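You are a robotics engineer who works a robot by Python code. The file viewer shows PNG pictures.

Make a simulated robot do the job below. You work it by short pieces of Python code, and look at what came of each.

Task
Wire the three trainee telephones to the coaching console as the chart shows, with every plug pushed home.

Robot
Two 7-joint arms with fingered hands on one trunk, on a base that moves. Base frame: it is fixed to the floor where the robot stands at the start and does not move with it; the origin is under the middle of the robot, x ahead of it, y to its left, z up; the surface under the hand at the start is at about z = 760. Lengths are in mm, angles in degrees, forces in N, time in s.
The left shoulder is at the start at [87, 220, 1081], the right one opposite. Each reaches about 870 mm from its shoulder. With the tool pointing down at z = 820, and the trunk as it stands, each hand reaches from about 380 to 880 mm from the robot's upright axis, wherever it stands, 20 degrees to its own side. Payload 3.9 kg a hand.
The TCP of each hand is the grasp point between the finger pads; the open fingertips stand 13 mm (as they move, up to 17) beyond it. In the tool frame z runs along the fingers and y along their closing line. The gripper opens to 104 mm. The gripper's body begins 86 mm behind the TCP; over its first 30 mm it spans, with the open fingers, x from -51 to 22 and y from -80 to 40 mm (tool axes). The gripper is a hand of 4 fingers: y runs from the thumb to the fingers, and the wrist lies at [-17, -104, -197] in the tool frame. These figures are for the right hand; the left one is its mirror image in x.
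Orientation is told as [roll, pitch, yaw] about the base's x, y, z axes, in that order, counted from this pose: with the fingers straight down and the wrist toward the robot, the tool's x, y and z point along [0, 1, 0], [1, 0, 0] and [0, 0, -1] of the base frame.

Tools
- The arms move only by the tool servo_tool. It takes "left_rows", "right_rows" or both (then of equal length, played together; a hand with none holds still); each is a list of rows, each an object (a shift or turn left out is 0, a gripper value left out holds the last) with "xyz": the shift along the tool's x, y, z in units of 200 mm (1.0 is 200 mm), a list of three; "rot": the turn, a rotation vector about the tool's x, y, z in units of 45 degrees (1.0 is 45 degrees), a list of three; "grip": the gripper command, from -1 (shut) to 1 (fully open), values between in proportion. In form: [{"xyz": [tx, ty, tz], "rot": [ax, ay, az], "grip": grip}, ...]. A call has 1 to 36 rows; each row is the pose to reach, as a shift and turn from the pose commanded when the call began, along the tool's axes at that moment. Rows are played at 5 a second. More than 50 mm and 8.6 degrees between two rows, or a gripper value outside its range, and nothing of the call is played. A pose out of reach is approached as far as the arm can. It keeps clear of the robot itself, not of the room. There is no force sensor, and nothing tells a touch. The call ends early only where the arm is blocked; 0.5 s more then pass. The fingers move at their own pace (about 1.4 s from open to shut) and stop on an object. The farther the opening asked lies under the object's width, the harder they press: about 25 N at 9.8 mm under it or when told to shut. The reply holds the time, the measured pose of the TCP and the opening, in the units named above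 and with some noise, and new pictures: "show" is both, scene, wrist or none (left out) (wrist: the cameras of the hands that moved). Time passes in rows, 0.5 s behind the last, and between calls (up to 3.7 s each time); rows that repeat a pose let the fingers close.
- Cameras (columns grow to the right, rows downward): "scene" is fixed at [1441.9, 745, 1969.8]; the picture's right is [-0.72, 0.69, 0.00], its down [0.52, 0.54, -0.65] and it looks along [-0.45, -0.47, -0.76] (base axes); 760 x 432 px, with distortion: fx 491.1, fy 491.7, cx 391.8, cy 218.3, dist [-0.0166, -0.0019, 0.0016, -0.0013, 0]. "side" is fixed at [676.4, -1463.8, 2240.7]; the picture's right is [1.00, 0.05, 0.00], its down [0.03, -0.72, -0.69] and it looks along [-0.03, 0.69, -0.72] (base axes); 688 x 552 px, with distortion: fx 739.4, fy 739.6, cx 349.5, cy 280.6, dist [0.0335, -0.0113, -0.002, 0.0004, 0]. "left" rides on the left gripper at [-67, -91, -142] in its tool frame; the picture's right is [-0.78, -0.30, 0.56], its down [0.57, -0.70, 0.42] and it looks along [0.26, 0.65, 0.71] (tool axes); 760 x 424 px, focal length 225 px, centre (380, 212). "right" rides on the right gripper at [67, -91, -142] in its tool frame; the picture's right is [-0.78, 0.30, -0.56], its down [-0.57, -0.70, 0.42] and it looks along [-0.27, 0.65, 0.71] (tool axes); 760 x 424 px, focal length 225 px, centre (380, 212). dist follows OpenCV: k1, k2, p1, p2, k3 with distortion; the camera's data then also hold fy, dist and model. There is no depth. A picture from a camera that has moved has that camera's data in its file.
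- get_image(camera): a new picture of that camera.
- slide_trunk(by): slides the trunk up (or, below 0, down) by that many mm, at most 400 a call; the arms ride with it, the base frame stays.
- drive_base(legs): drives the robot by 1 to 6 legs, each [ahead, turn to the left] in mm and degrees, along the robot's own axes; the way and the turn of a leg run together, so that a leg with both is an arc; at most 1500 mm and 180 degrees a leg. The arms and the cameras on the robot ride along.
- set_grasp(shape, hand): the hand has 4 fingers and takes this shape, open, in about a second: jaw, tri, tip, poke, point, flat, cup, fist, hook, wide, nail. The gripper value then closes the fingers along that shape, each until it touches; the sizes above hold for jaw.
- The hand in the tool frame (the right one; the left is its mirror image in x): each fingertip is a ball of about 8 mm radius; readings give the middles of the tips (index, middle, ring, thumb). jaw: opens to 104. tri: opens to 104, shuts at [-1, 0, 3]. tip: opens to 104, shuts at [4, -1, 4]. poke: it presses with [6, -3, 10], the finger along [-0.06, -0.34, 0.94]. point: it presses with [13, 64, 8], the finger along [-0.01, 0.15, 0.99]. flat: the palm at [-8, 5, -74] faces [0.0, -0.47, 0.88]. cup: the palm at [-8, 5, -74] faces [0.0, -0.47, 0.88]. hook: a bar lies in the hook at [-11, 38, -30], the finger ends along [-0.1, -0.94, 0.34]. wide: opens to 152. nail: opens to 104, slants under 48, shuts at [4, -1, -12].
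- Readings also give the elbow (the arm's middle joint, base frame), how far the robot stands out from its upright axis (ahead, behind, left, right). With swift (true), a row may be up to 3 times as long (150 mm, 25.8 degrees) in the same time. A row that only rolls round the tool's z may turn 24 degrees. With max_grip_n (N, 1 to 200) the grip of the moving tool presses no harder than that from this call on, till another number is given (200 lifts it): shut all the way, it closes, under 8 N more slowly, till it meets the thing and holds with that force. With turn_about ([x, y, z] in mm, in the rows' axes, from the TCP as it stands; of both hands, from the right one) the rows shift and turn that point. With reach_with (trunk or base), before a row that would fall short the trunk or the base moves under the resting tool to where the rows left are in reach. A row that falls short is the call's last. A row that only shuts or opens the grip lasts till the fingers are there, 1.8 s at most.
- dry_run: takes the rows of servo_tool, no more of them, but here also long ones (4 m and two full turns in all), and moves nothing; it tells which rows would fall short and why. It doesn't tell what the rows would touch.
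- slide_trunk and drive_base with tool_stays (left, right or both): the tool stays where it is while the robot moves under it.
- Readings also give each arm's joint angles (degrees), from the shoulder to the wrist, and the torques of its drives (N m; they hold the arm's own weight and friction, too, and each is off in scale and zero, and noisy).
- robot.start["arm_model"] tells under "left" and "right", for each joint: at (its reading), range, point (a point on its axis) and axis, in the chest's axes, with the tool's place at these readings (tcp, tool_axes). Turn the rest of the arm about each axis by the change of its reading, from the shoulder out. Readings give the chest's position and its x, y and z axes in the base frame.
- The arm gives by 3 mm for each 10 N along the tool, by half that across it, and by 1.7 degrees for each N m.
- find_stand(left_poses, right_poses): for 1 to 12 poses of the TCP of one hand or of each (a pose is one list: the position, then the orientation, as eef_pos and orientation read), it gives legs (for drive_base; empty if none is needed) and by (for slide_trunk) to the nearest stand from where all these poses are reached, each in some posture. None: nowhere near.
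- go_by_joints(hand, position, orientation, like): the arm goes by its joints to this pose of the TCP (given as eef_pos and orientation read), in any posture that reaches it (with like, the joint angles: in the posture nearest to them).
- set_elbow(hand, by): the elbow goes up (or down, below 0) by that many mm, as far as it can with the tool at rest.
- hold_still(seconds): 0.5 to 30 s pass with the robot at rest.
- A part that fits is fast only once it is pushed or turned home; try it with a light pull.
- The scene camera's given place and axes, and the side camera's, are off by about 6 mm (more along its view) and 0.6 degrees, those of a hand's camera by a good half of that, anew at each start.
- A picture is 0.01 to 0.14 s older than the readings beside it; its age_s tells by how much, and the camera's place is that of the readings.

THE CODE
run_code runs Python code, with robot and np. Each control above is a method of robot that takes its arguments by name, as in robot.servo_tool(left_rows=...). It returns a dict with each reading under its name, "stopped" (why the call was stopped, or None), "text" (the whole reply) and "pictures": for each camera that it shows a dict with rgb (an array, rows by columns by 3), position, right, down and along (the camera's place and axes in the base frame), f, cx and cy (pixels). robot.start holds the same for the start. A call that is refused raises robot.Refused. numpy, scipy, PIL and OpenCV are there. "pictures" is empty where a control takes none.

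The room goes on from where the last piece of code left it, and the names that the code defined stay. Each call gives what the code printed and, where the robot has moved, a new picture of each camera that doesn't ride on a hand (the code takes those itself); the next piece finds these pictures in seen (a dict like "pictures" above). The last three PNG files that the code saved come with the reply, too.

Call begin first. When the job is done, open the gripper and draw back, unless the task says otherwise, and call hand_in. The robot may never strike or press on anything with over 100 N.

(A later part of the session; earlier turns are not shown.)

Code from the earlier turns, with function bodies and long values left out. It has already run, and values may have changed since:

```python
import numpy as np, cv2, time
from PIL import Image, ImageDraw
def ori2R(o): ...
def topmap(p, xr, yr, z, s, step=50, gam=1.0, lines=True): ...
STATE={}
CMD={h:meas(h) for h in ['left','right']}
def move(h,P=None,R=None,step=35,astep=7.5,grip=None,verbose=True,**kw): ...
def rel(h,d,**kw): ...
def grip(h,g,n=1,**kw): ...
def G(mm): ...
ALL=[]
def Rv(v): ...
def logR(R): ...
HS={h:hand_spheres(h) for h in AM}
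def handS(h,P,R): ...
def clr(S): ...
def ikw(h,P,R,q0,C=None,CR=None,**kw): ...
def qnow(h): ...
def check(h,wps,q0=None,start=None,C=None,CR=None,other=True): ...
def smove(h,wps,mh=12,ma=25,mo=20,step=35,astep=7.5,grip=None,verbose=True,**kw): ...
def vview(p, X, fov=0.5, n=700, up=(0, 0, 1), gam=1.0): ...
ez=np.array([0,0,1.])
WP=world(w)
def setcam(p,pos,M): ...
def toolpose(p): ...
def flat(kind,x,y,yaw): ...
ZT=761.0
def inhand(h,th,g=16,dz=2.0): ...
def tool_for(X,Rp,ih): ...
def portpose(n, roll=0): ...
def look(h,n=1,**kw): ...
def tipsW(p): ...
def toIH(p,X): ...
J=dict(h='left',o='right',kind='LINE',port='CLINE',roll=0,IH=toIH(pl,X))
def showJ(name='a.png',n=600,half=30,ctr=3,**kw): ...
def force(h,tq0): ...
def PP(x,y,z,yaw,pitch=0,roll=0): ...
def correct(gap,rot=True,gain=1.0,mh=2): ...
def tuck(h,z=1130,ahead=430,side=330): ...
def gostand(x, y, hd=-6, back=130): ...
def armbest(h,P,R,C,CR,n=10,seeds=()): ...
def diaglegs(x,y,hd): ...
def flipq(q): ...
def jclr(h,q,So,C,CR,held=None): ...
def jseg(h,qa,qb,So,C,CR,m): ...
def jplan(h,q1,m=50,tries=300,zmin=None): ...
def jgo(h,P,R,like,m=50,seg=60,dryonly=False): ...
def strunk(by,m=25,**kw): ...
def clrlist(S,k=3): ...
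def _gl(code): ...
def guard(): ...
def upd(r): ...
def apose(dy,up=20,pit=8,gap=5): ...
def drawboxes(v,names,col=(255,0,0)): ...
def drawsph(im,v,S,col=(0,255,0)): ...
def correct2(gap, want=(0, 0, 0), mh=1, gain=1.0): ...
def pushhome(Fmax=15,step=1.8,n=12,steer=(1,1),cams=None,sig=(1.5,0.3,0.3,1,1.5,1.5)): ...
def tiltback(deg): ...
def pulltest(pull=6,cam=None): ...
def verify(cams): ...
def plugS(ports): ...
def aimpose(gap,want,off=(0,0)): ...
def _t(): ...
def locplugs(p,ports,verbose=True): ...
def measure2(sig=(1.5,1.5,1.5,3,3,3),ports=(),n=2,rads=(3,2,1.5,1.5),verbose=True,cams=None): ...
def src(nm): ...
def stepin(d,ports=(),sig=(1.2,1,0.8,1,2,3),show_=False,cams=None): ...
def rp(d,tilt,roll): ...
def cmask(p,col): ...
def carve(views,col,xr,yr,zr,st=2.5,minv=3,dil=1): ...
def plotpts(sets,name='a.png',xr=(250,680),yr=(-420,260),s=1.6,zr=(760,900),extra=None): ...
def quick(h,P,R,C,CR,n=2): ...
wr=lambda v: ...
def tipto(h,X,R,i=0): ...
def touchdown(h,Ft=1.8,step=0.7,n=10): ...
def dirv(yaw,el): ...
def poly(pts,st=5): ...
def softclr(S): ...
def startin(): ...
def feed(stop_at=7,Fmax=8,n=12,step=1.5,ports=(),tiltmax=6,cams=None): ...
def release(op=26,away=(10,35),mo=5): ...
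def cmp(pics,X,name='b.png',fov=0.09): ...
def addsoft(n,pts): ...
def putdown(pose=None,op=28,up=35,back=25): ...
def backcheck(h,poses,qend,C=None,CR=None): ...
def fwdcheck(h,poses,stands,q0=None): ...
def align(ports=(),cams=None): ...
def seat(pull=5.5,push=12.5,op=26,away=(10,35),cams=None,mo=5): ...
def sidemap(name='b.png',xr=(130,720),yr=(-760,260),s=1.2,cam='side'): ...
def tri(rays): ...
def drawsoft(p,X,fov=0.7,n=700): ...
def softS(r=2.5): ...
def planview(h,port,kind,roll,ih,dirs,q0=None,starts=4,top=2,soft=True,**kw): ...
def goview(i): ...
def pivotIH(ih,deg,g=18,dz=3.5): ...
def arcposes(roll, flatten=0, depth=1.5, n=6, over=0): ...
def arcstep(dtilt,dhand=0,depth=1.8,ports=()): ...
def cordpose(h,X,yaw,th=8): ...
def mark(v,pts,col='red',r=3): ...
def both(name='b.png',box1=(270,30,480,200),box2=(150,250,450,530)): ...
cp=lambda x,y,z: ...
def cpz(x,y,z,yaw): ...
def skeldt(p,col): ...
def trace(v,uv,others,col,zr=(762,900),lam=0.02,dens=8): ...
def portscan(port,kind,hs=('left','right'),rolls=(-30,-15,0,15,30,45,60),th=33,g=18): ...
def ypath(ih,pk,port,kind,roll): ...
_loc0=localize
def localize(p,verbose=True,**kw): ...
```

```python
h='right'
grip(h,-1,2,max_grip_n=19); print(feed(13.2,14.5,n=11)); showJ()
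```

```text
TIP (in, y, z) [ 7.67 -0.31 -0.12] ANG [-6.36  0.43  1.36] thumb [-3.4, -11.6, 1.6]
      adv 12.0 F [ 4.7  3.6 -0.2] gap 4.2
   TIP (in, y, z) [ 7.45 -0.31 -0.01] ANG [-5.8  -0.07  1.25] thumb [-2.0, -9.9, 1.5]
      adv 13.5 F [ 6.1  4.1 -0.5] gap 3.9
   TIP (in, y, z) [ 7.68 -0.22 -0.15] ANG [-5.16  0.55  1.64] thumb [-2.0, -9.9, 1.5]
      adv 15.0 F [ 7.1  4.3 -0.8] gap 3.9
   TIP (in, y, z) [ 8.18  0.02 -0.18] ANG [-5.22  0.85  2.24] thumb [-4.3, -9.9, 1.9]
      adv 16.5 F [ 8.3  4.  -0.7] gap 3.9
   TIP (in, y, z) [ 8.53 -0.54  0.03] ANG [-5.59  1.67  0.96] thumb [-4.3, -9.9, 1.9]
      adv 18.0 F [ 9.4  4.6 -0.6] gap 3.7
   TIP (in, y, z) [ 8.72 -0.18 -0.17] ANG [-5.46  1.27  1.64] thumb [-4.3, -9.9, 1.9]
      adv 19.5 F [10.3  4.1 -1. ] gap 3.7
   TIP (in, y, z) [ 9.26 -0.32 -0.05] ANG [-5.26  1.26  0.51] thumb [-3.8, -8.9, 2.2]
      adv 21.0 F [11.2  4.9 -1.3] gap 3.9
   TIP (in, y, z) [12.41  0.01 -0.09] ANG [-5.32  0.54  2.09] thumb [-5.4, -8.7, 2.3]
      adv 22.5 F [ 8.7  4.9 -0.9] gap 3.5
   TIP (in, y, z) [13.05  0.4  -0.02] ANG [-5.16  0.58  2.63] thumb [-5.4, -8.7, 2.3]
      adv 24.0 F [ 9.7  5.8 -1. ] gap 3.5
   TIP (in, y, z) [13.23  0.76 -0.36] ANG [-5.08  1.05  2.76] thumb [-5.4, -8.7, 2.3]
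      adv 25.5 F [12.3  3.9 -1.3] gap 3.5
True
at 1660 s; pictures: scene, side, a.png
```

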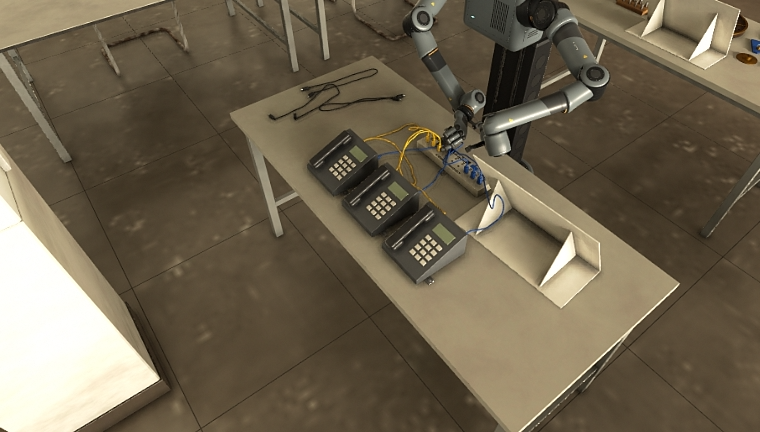

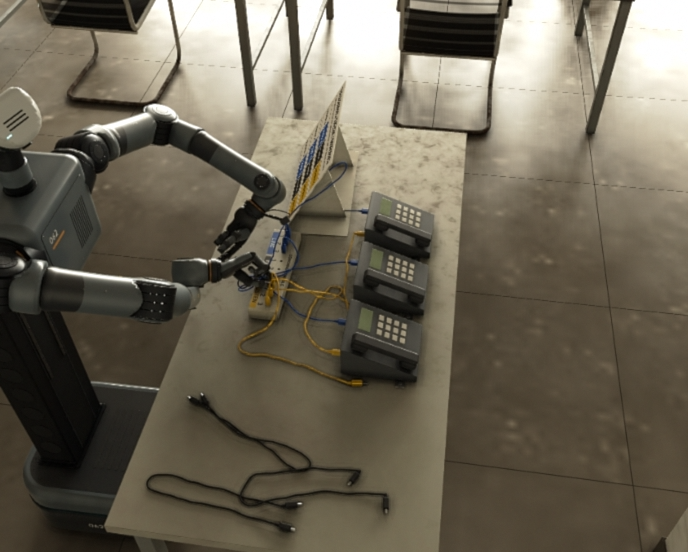

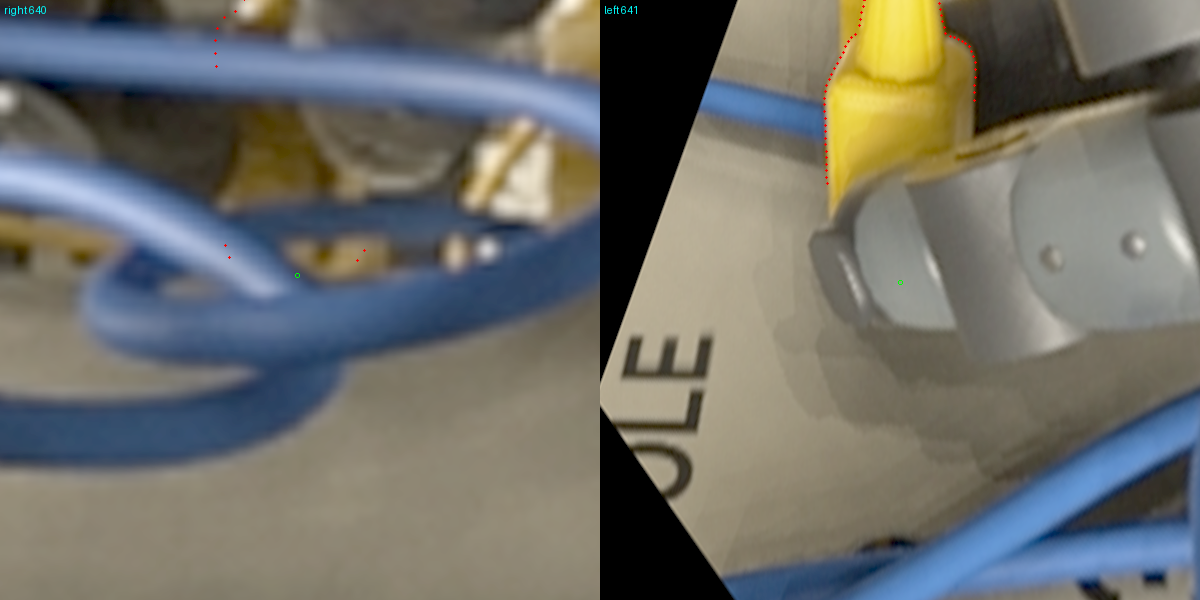

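```python
seat(op=20,away=(28,28))
```

```text
forces [np.float64(12.3), np.float64(-5.6), np.float64(12.8)]
away (16.1, 8, 'pLISTEN2') 11
fit LISTEN [(645, 30, 60), (646, 134, 150)] dx [ 0.18 -0.09 -0.07 -4.89 -0.67  0.66] sd [0.08 0.09 0.03 0.39 0.14 0.42] {}
SEATED gap -0.32 (array([13.48,  0.22,  0.22]), array([-4.89, -0.67,  0.66]))
at 1672 s; pictures: scene, side, a.png, b.png
```

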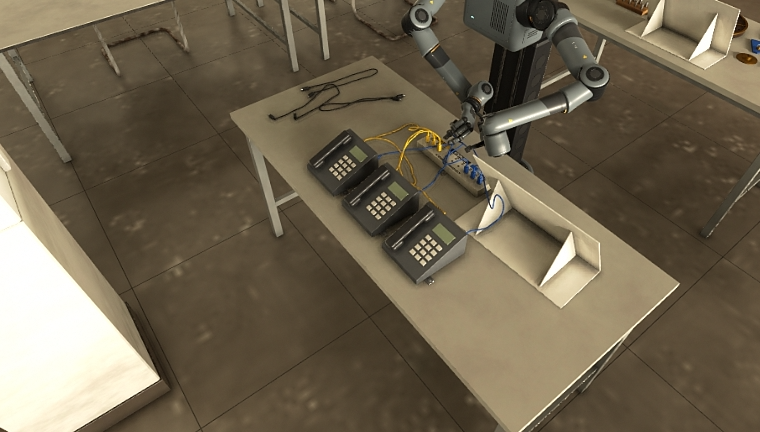

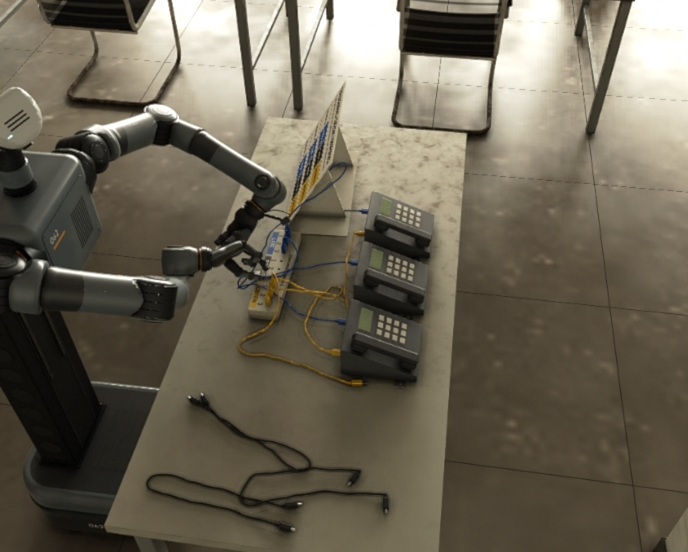

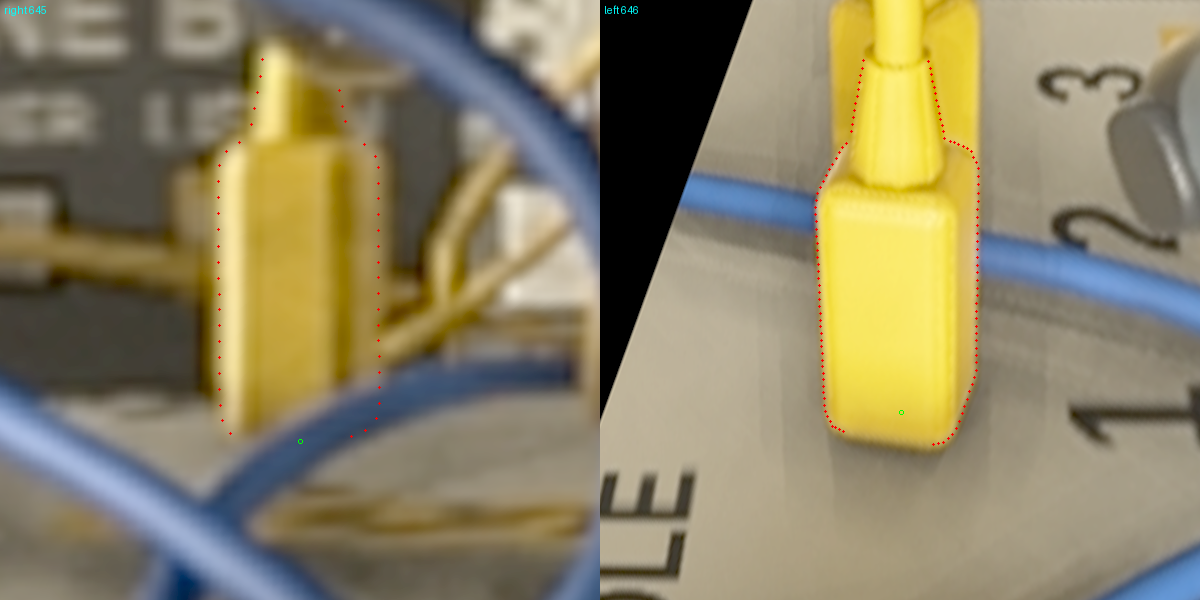

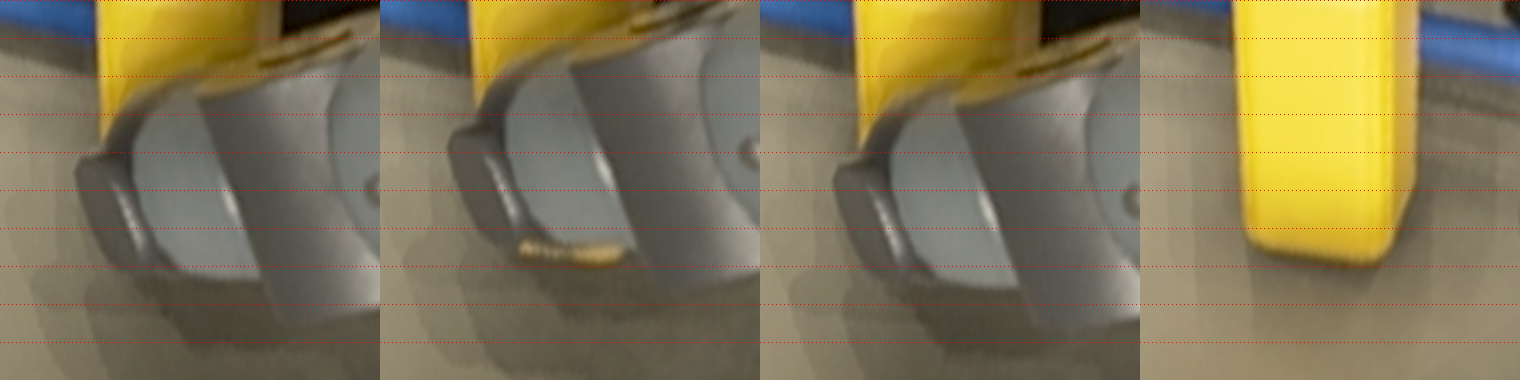

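```python
Pr,Rr=CMD['right']; w=[(Pr+np.array([-20,-10,45]),Rr),(Pr+np.array([-50,-60,90]),Rr)]; print(check('right',w)); smove('right',w,mo=5,mh=10,verbose=False)
pl=look('left'); pr=look('right'); X0=np.array([405,-50,797.])
Image.fromarray(np.hstack([vview(q,X0,85/np.linalg.norm(q['position']-X0),750,gam=0.6)['rgb'] for q in (pl,pr)])).save('a.png'); print(pl['position'],pr['position'])
```

```text
{'hand': (24.0, 0, 'bLISTEN1'), 'arm': (130.0, 9, 'table'), 'marg': 20, 'ikerr': np.float64(0.0), 'other': 18, 'self': 66, 'q': array([  85.,   18., -111.,  116.,   -9.,  -95.,   69.])}
loc 647 left {'con': 6} out 0 med 0.06 d [-0.28 -0.18  0.15 -0.01  0.    0.02]
loc 648 right {'con': 8, 'A': 11, 'B': 12, 'C': 15} out 7 med 0.14 d [ 0.26 -0.06  0.38 -0.02 -0.02 -0.02]
[421.06  38.62 897.7 ] [ 142.04 -147.28  911.61]
at 1674 s; pictures: scene, side, a.png
```

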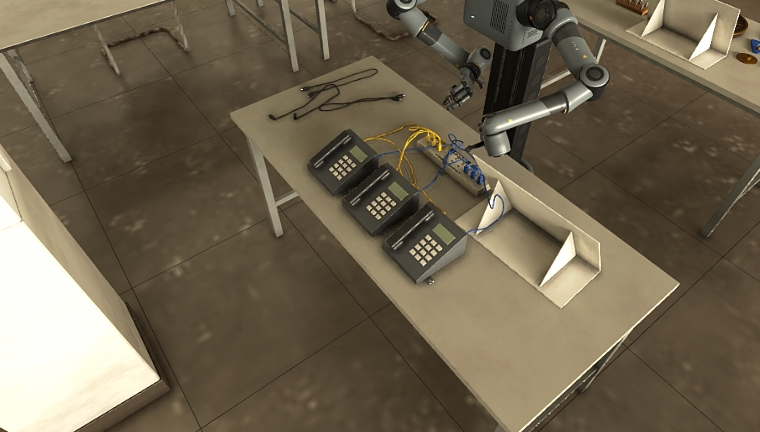

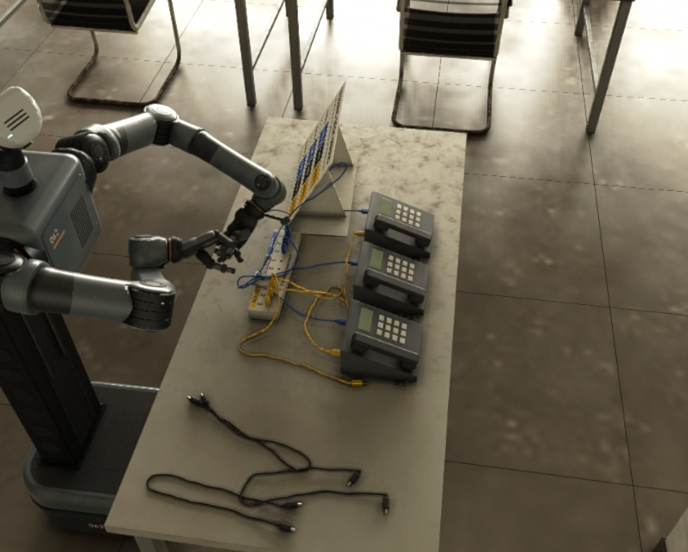

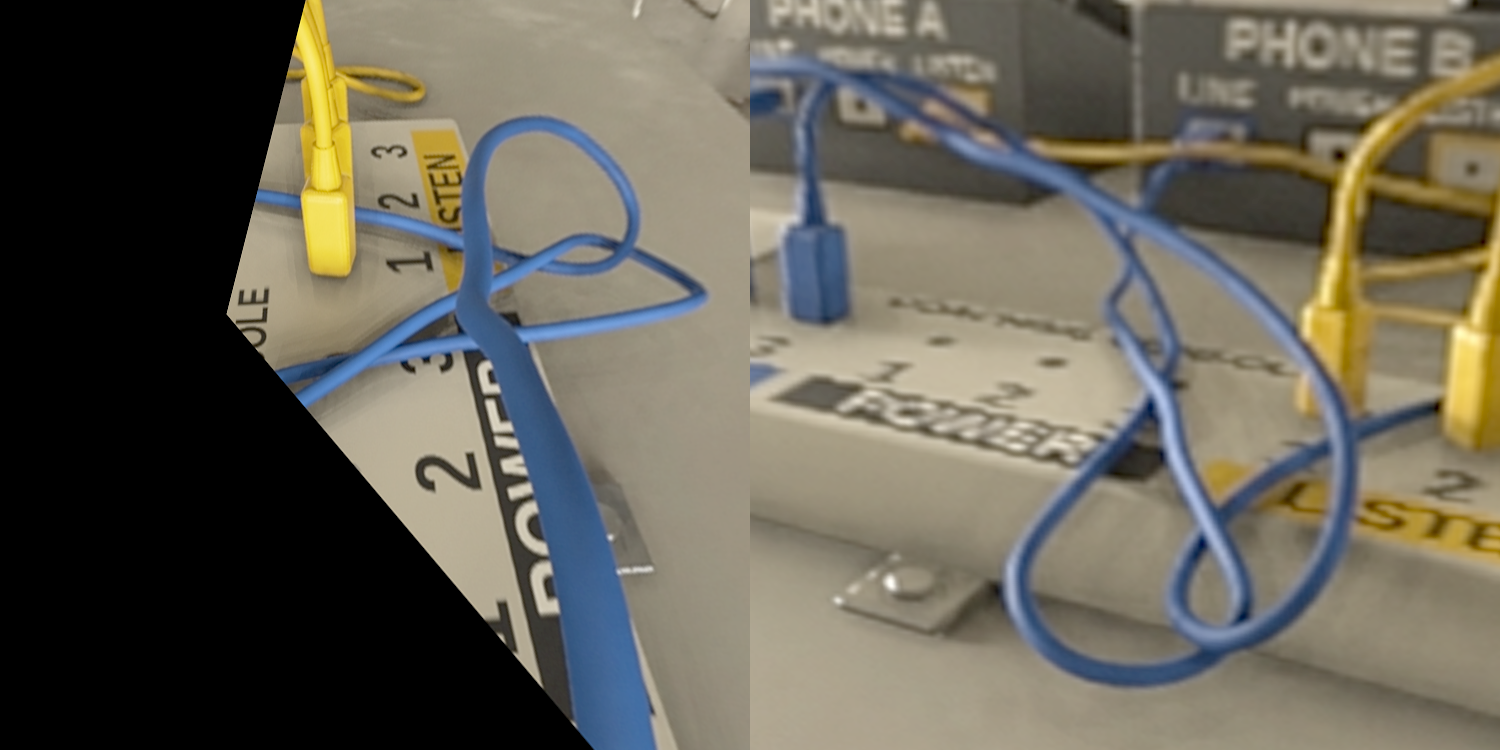

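```python
addsoft('Y2',[[409,-97,830],[407,-104,858],[404,-135,880],[395,-185,870],[380,-240,815],[365,-290,770],[385,-325,764],[450,-330,764],[520,-375,764],[630,-408,764]])
def softmin(S,skip=()): return min((d,n,i) for n,d,i,_ in softclr(S) if n not in skip)
res=[]
for h in ('right','left'):
    S0=HS[h]
    for yaw in range(0,360,15):
        for tilt in (0,15,30,45):
            for td in (range(0,360,45) if tilt else [0]):
                R=Rv(np.array([-np.sin(np.radians(td)),np.cos(np.radians(td)),0])*tilt)@Rv([0,0,yaw])@ori2R([0,0,0])
                t=S0[[0,8],:3]@R.T; i=t[:,2].argmin()
                sc=1e9
                for X in ((411,-74,801.5),(413,-54,801.5)):
                    P=np.array(X)-t[i]; S=handS(h,P,R); m=np.ones(len(S),bool); m[[0,8][i]]=False
                    hard=clr(S[np.r_[2:8,10:len(S)]])[0]; tp=np.linalg.norm(S[[0,1,8,9],:2]-WP['LISTEN1'][:2],axis=1).min()-17
                    sc=min(sc,hard,tp+4,softmin(S,('B2',))[0]+3,softmin(S[np.r_[2:8,10:len(S)]])[0]+5)
                res.append((sc,h,yaw,tilt,td,i))
res.sort(key=lambda r:-r[0]); print(res[:25])
```

```text
[(5, 'right', 120, 15, 45, np.int64(0)), (4.6, 'left', 120, 45, 0, np.int64(1)), (4.6, 'left', 330, 0, 0, np.int64(0)), (np.float64(4.4181160315940495), 'right', 105, 15, 45, np.int64(0)), (4, 'left', 150, 45, 45, np.int64(0)), (np.float64(3.2422867387390077), 'left', 315, 30, 45, np.int64(1)), (2, 'right', 105, 0, 0, np.int64(0)), (2, 'right', 180, 15, 90, np.int64(1)), (2, 'right', 180, 30, 135, np.int64(0)), (2, 'right', 180, 30, 180, np.int64(0)), (2, 'left', 135, 45, 45, np.int64(0)), (2, 'left', 315, 30, 0, np.int64(0)), (2, 'left', 345, 15, 45, np.int64(0)), (1.6, 'left', 135, 45, 0, np.int64(1)), (1.3, 'right', 105, 30, 0, np.int64(1)), (1.3, 'left', 300, 30, 0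, np.int64(0)), (1, 'right', 120, 45, 0, np.int64(1)), (1, 'right', 165, 30, 180, np.int64(0)), (1, 'right', 195, 30, 135, np.int64(0)), (1, 'left', 315, 15, 45, np.int64(1)), (1, 'left', 345, 0, 0, np.int64(0)), (0.9, 'right', 15, 30, 0, np.int64(0)), (0.7, 'left', 330, 45, 315, np.int64(0)), (0.3, 'left', 285, 45, 0, np.int64(0)), (0.2, 'left', 315, 45, 315, np.int64(0))]
at 1674 s; pictures: none, as the robot has not moved
```

```python
Pl,Rl=CMD['left']; w=[(Pl+np.array([-20,10,90]),Rl),(Pl+np.array([0,40,200]),Rl)]; c=check('left',w); print(c)
Pr,Rr=CMD['right']; smove('right',[(Pr+np.array([40,-200,110]),Rr)],mo=8,verbose=False)
smove('left',w,verbose=False)
ih=inhand('left',26,18,3.5); ps=[tool_for(*flat('LISTEN',670,-408,-5),ih),tool_for(*PP(670,-408,900,-5),ih),tool_for(*PP(560,-330,920,-5),ih),tool_for(*PP(560,-100,900,-6),ih),tool_for(*portpose('BLISTEN',0),ih)]
for st in [(10,-375,-6,1290),(10,-375,-6,1200),(0,-450,-6,1250),(-60,-450,-6,1250),(-60,-375,-6,1250)]:
    C2=np.array([st[0],st[1],st[3]],float); CR2=Rv([0,0,st[2]]); b=armbest('left',*ps[-1],C2,CR2,4,seeds=[(10,45,-39,86,3,-80,154)]); print(b); fwdcheck('left',ps[::-1],[st],b[2])
portscan('BLISTEN','LISTEN',hs=('left',),rolls=(-15,0,10,20),th=26)
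```

```text
{'hand': (50.6, 36, 'bLINE3'), 'arm': (93.3, 9, 'chart'), 'marg': 3, 'ikerr': np.float64(0.0), 'other': 56, 'self': 245, 'q': array([  27.,   94.,  -24.,  103.,  151., -112.,  108.])}
(136, 137, [64, 52, -99, 75, -130, 71, -7])
(10, -375, -6, 1290) e 0 [64, 52, -99, 75, -130, 71, -7] marg 2 self 117 ik 287.8 arm (144.9, 'bLISTEN3') [77, -21, -48, 4, -162, 57, -26]
(130, 138, [83, 59, -115, 88, -117, 71, -5])
(10, -375, -6, 1200) e 0 [84, 59, -115, 88, -117, 71, -5] marg 19 self 165 ik 0.1 arm (135.5, 'hsC') [79, -1, -105, 25, -107, 83, -14]
(87, 103, [15, 44, -37, 89, 7, -87, 150])
(0, -450, -6, 1250) e 0 [15, 44, -37, 89, 7, -87, 150] marg 2 self 118 ik 49.1 arm (111.9, 'bLISTEN3') [47, 5, -63, 46, 15, -92, 170]
(100, 104, [26, 39, -39, 73, 10, -82, 147])
(-60, -450, -6, 1250) e 0 [26, 39, -39, 73, 10, -82, 147] marg 2 self 138 ik 22.2 arm (113.1, 'bLISTEN3') [72, -3, -127, 25, 89, -71, 170]
(110, 128, [57, 49, -78, 64, -136, 76, -24])
(-60, -375, -6, 1250) e 0 [58, 49, -78, 64, -136, 76, -24] marg 2 self 119 ik 341.9 arm (135.7, 'bLISTEN3') [84, -21, -50, 4, -162, 63, -25]
left -15 (10.0, 0, 'phB') [('Y1', -4, 2)]
left 0 (10.0, 0, 'phB') [('Y1', 0, 1)]
left 10 (10.0, 0, 'phB') [('Y1', 2, 0)]
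left 20 (10.0, 0, 'phB') [('Y1', 1, 8)]
at 1679 s; pictures: scene, side
```

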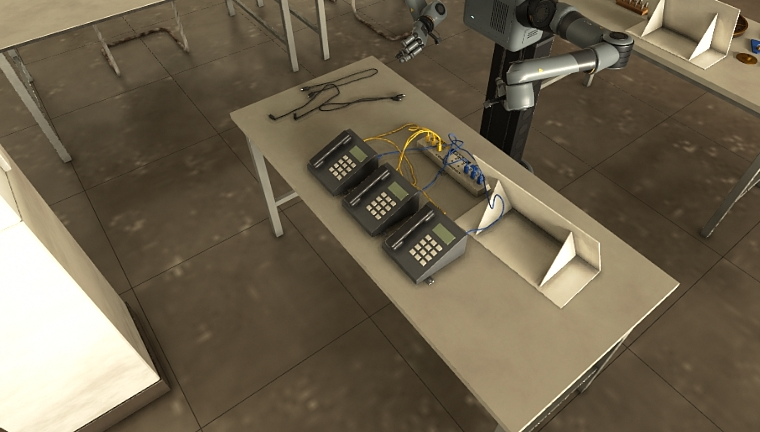

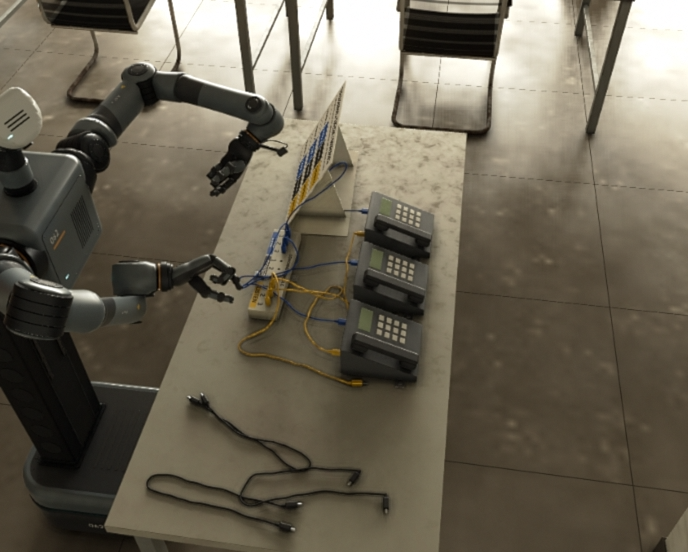

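```python
for st in [(3,-440,-6,1200),(3,-440,-6,1150),(-3,-500,-6,1180)]:
    fwdcheck('left',ps[::-1],[st],[84,59,-115,88,-117,71,-5])
tuck('left',z=1080); tuck('right',z=1080); print(qnow('left'),qnow('right'),CMD['left'][0],CMD['right'][0])
```

```text
(3, -440, -6, 1200) e 0 [83, 65, -117, 86, -119, 65, -11] marg 22 self 190 ik 0.0 arm (135.9, 'hsC') [80, 14, -106, 43, -107, 81, -10]
(3, -440, -6, 1150) e 0 [89, 71, -117, 92, -117, 68, -14] marg 20 self 202 ik 0.0 arm (133.7, 'hsC') [86, 19, -107, 52, -104, 84, -8]
(-3, -500, -6, 1180) e 0 [84, 73, -118, 85, -118, 60, -18] marg 25 self 211 ik 0.0 arm (136.5, 'hsC') [82, 26, -108, 56, -108, 79, -8]
no tuck right
[  93.1   89.3  -99.    82.5  157.4 -115.3   92.7] [ 115.    65.8 -135.8  143.8  -18.3  -69.9   80.7] [ 328.94   44.71 1080.  ] [ 369.35 -346.35 1038.73]
at 1680 s; pictures: scene, side
```

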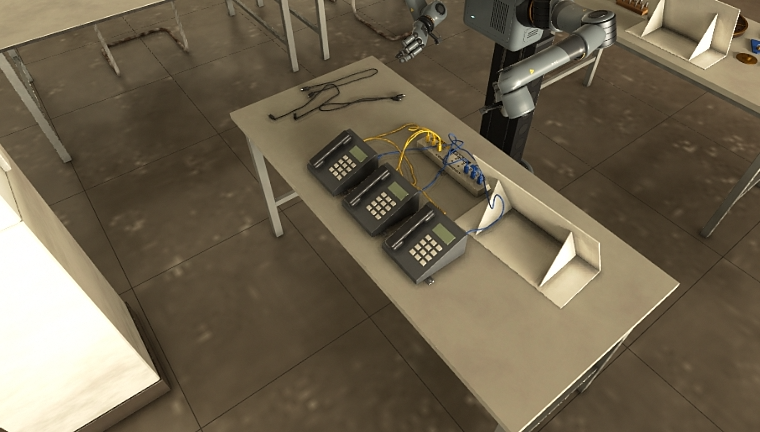

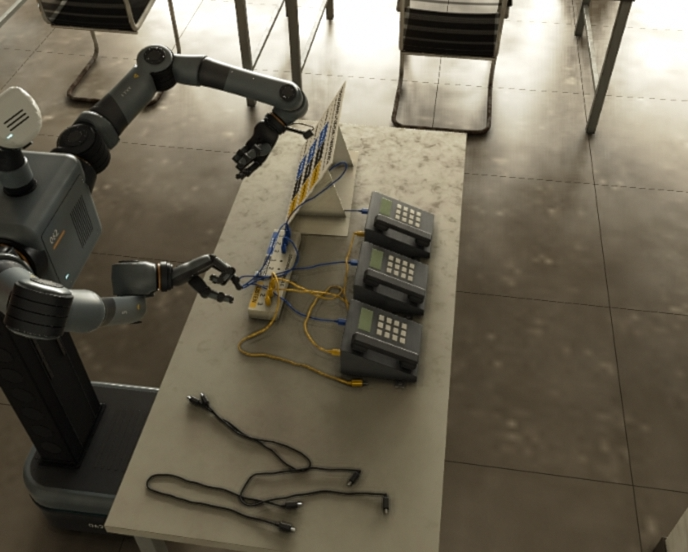

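```python
gostand(0,-470,-6); print(CMD['left'][0],CMD['right'][0]); sidemap('b.png',xr=(130,900),yr=(-850,60),s=1.3)
```

```text
legs [[0.0, -1.0], [0.0, -90.0], [211.0, 0.0], [0.0, 90.0], [147.0, 0.0]] (103.5, 35, 'chart') (0, -470, -6)
drive None [0.0, -468.0, -4.9] [-5.2, -470.5, 1164.4]
[ 449.7 -178.5 1079.9] [ 491.6 -569.1 1041.8]
at 1691 s; pictures: scene, side, b.png
```

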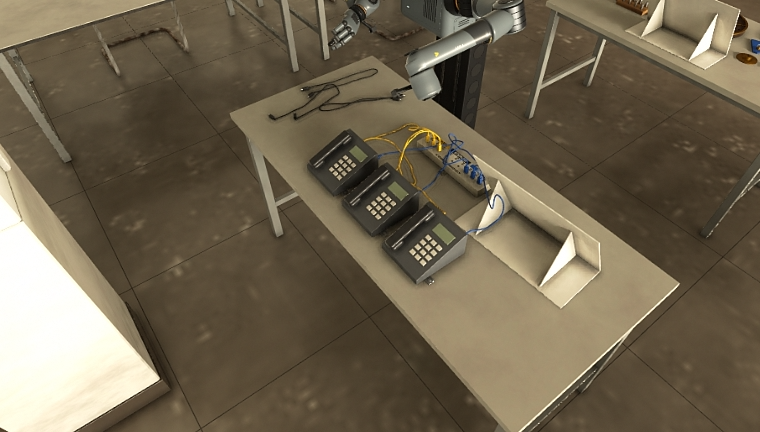

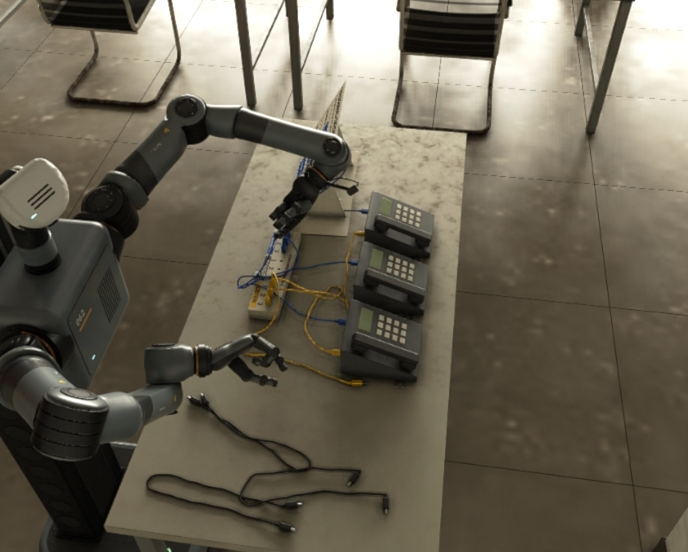

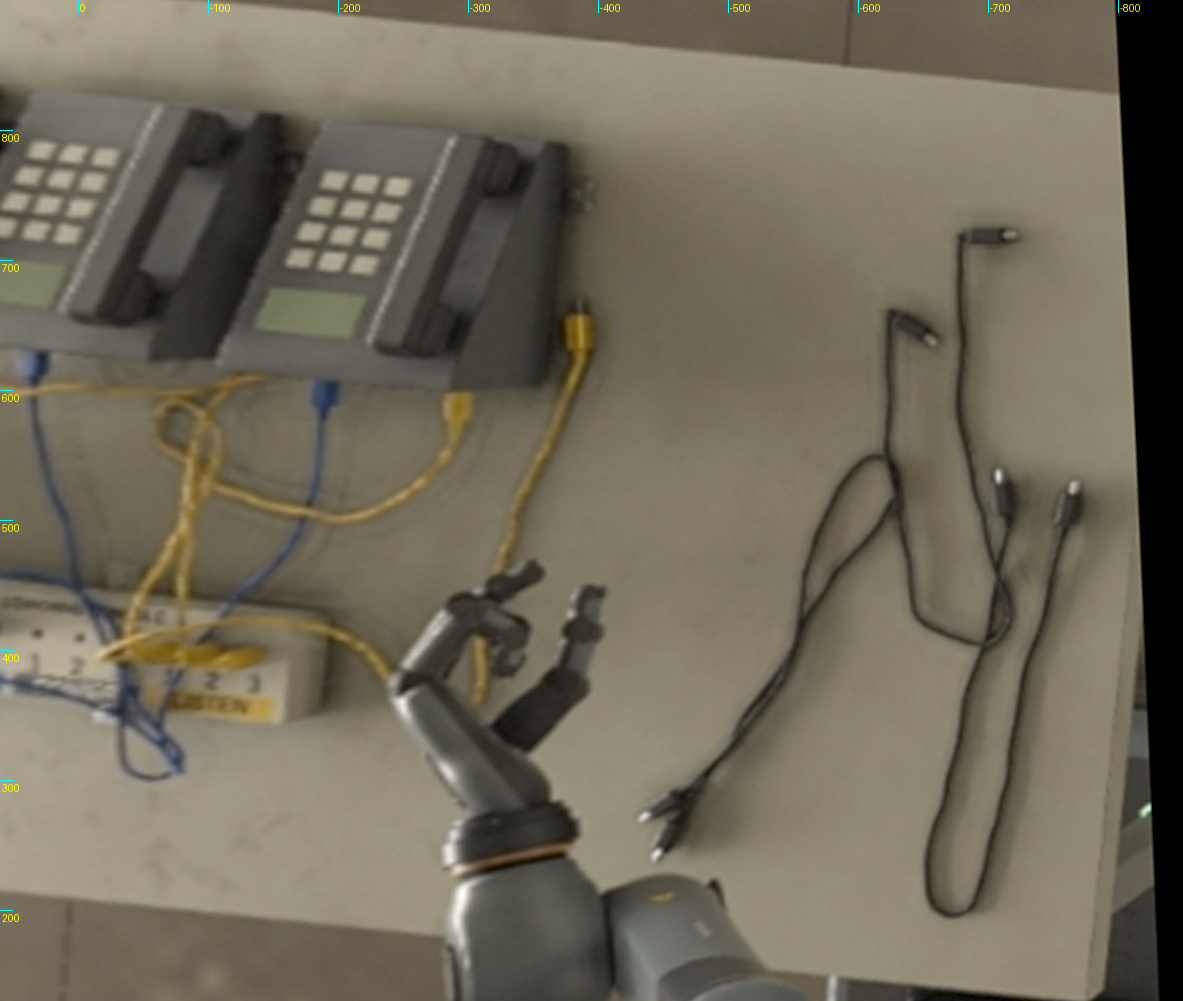

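```python
Pr,Rr=CMD['right']; w=[(Pr+np.array([90,-230,30]),Rr)]; print(check('right',w)); smove('right',w,verbose=False)
P,R=cordpose('left',(520,-345,900),-18,th=15); q,e=ikw('left',P,R,np.array([80,26,-108,56,-108,79,-8.]),marg=8); print(q,e)
jgo('left',P,R,q); grip('left',G(24),2)
P,R=cordpose('left',(505,-345,835),-18,th=15); smove('left',[(P,R)],verbose=False)
p=look('left'); topmap(p,(380,700),(-480,-240),ZT+2.5,3,20,gam=0.65,lines=False).save('a.png')
```

```text
{'hand': (247.1, 37, 'table'), 'arm': (324.5, 9, 'table'), 'marg': 2, 'ikerr': np.float64(3.6), 'other': 327, 'self': 135, 'q': array([ 117.,  103., -136.,  116.,  -66.,  -17.,  112.])}
[ 100.75   53.27 -106.99  104.25 -100.51   90.76  -11.9 ] 0.12480236158483089
jgo [[93, 90, -99, 83, 158, -115, 93], [101, 53, -107, 104, -101, 91, -12]] 75
   now [  99.9   54.  -105.8  104.6 -101.1   91.4  -12.4]
loc 649 left {'con': 1, 'C': 3, 'tC': 2, 'kC': 12} out 2 med 0.27 d [-0.7  -0.54  0.15 -0.01 -0.03 -0.11]
at 1704 s; pictures: scene, side, a.png
```

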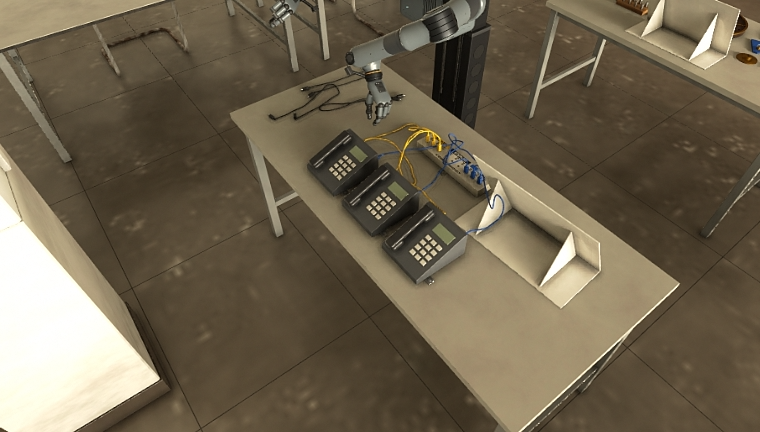

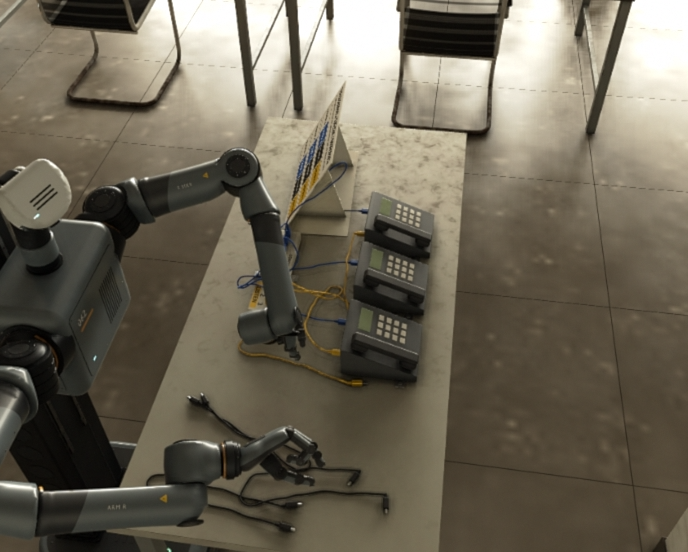

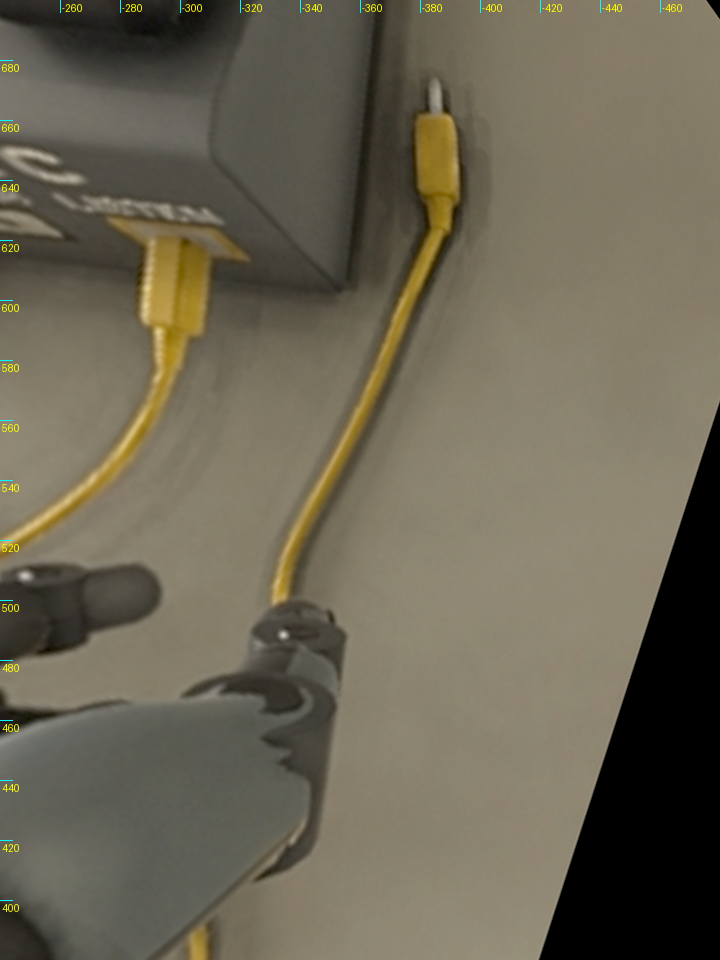

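```python
h='left'; P,R=cordpose(h,(530,-342,769.6),-22,th=15); print(check(h,[(P+ez*15,R),(P,R)]),softclr(handS(h,P,R)))
smove(h,[(P+ez*30,R),(P+ez*12,R)],mh=1,step=12,verbose=False); p=look(h,verbose=False); off=toolpose(p)[0]-CMD[h][0]; tq0=np.array(STATE[h+'_joint torques'])
move(h,P-off,R,step=3,verbose=False); print(off,force(h,tq0).round(1))
grip(h,-1,3,max_grip_n=9); upd(robot.hold_still(seconds=0.5)); print(STATE[h+'_finger_gap'])
rel(h,[0,0,6],step=3,verbose=False)
P2,R2=cordpose(h,(470,-410,780),-5,th=15); smove(h,[(P2,R2)],mh=1,step=8,astep=3,verbose=False)
p=look(h); topmap(p,(380,700),(-500,-260),ZT+2.5,3,20,gam=0.65,lines=False).save('a.png')
```

```text
{'hand': (0.2, 0, 'table'), 'arm': (162.9, 9, 'phC'), 'marg': 29, 'ikerr': np.float64(0.3), 'other': 273, 'self': 227, 'q': array([  87.,   43., -111.,   94., -112.,   81.,  -10.])} [('B1', 85, 4, [557, -209, 794]), ('B2', 233, 26, [344, -95, 803]), ('Y3', -5, 4, [534, -298, 797]), ('Y1', 124, 20, [487, -162, 854]), ('Y2', 8, 9, [515, -372, 764])]
[0.91 1.01 0.03] [ 0.9 -0.8 -4.4]
0.0
loc 651 left {'con': 2, 'C': 17} out 0 med 0.15 d [-0.44  0.06  0.13  0.03  0.01 -0.02]
at 1713 s; pictures: scene, side, a.png
```

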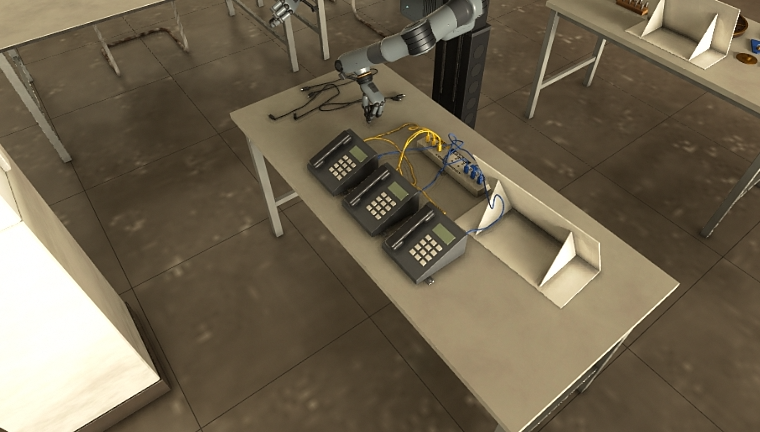

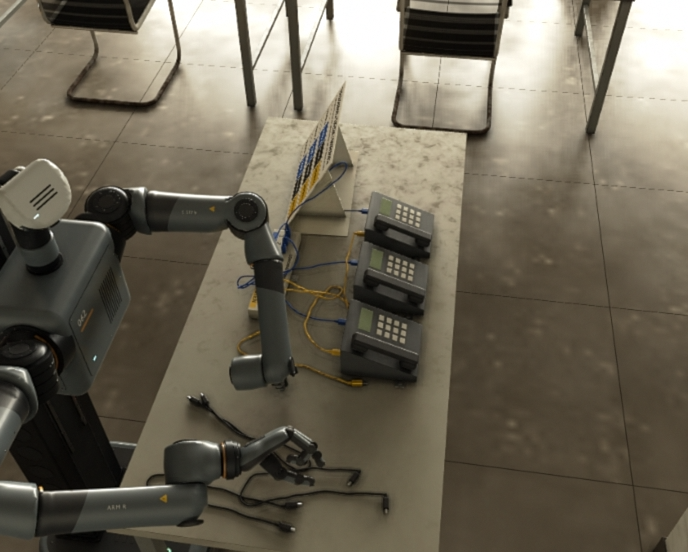

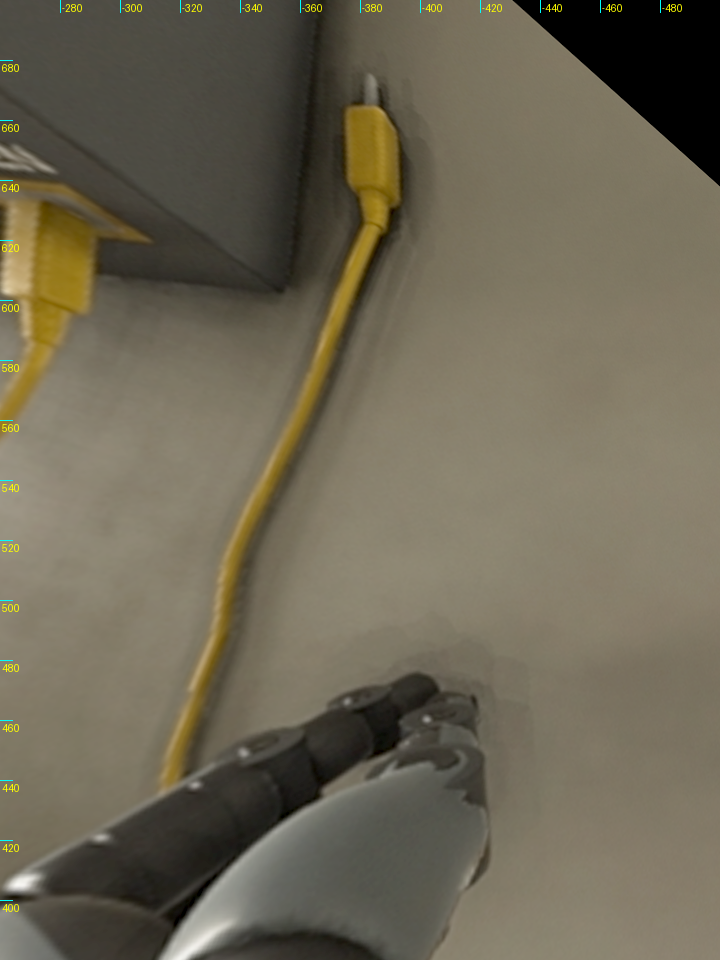

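```python
rel(h,[0,0,25],step=10,verbose=False); grip(h,G(14),2)
P,R=cordpose(h,(512,-335,769.6),-12,th=12); print(softclr(handS(h,P,R)))
smove(h,[(P+ez*30,R),(P+ez*10,R)],mh=1,step=14,verbose=False); p=look(h,verbose=False); off=toolpose(p)[0]-CMD[h][0]; tq0=np.array(STATE[h+'_joint torques'])
move(h,P-off,R,step=3,verbose=False); print(off,force(h,tq0).round(1),STATE[h+'_fingertips'])
grip(h,-1,3,max_grip_n=12); upd(robot.hold_still(seconds=0.5)); print(STATE[h+'_finger_gap'],force(h,tq0).round(1),STATE[h+'_fingertips'])
p=look(h,verbose=False); print([t.round(1) for t in tipsW(p)])
X0=np.array([512,-335,765.]); Image.fromarray(vview(p,X0,0.25,700,gam=0.6)['rgb']).save('a.png')
```

```text
[('B1', 88, 4, [548, -205, 792]), ('B2', 226, 26, [340, -98, 803]), ('Y3', 5, 4, [523, -288, 797]), ('Y1', 122, 7, [482, -163, 855]), ('Y2', 6, 9, [502, -364, 764])]
[ 0.99 -0.39 -0.06] [-0.1 -0.3 -1.4] [[-8.4, 14.6, 4.6], [10.5, -3.6, -45.7], [30.0, -7.0, -54.3], [0.4, -15.1, 3.0]]
0.2 [-0.5 -0.7 -3.3] [[-6.8, 1.4, 4.3], [11.0, -4.4, -52.9], [29.6, -7.0, -60.5], [2.4, -5.6, 4.1]]
[array([ 514.9, -334.1,  771.3]), array([ 504.7, -339.2,  771. ])]
at 1724 s; pictures: scene, side, a.png
```

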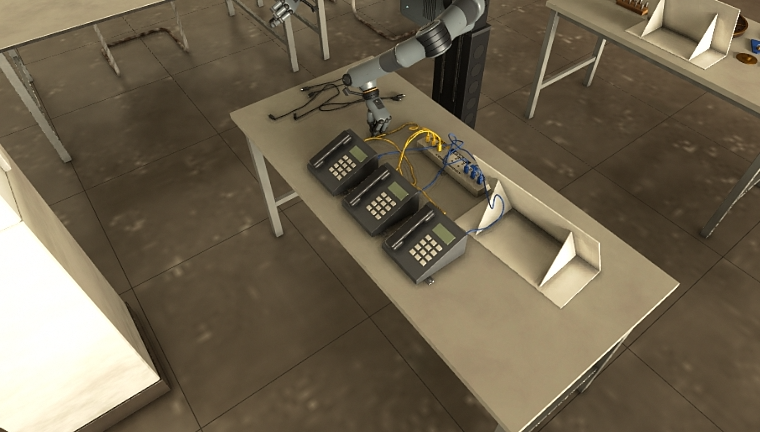

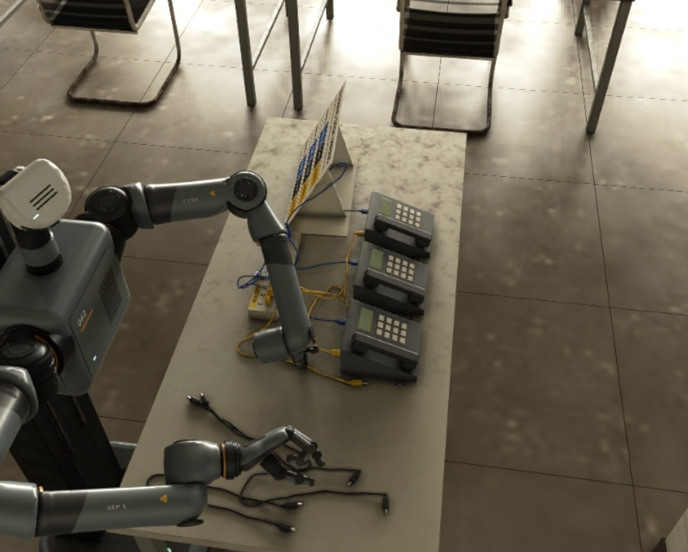

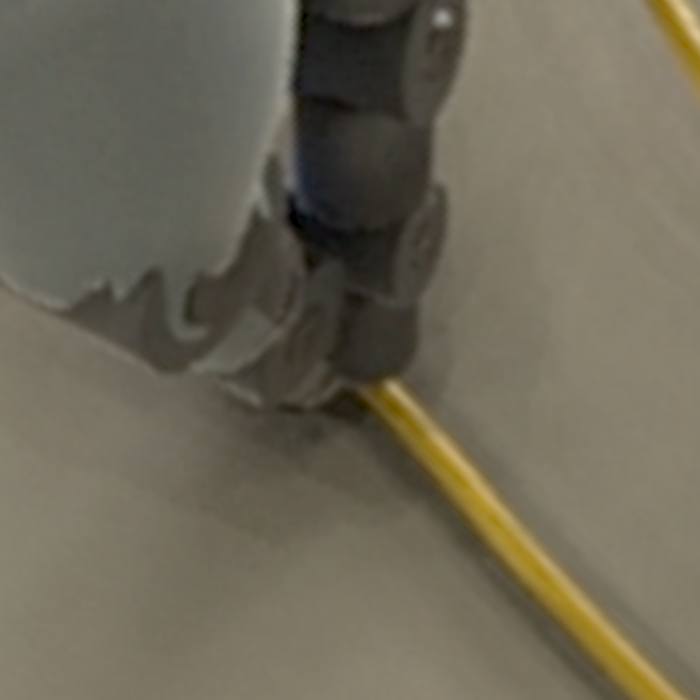

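```python
rel(h,[-24,-6,0],step=3,verbose=False); upd(robot.hold_still(seconds=0.5)); print(force(h,tq0).round(1),STATE[h+'_fingertips'][0])
p=look(h); topmap(p,(380,700),(-480,-240),ZT+2.5,3,20,gam=0.65,lines=False).save('a.png')
```

```text
[-1.1 -0.2 -5.3] [-7.0, 1.7, 3.3]
loc 654 left {'C': 21} out 0 med 0.12 d [ 0.29  0.07 -0.29  0.03  0.04  0.02]
at 1727 s; pictures: scene, side, a.png
```

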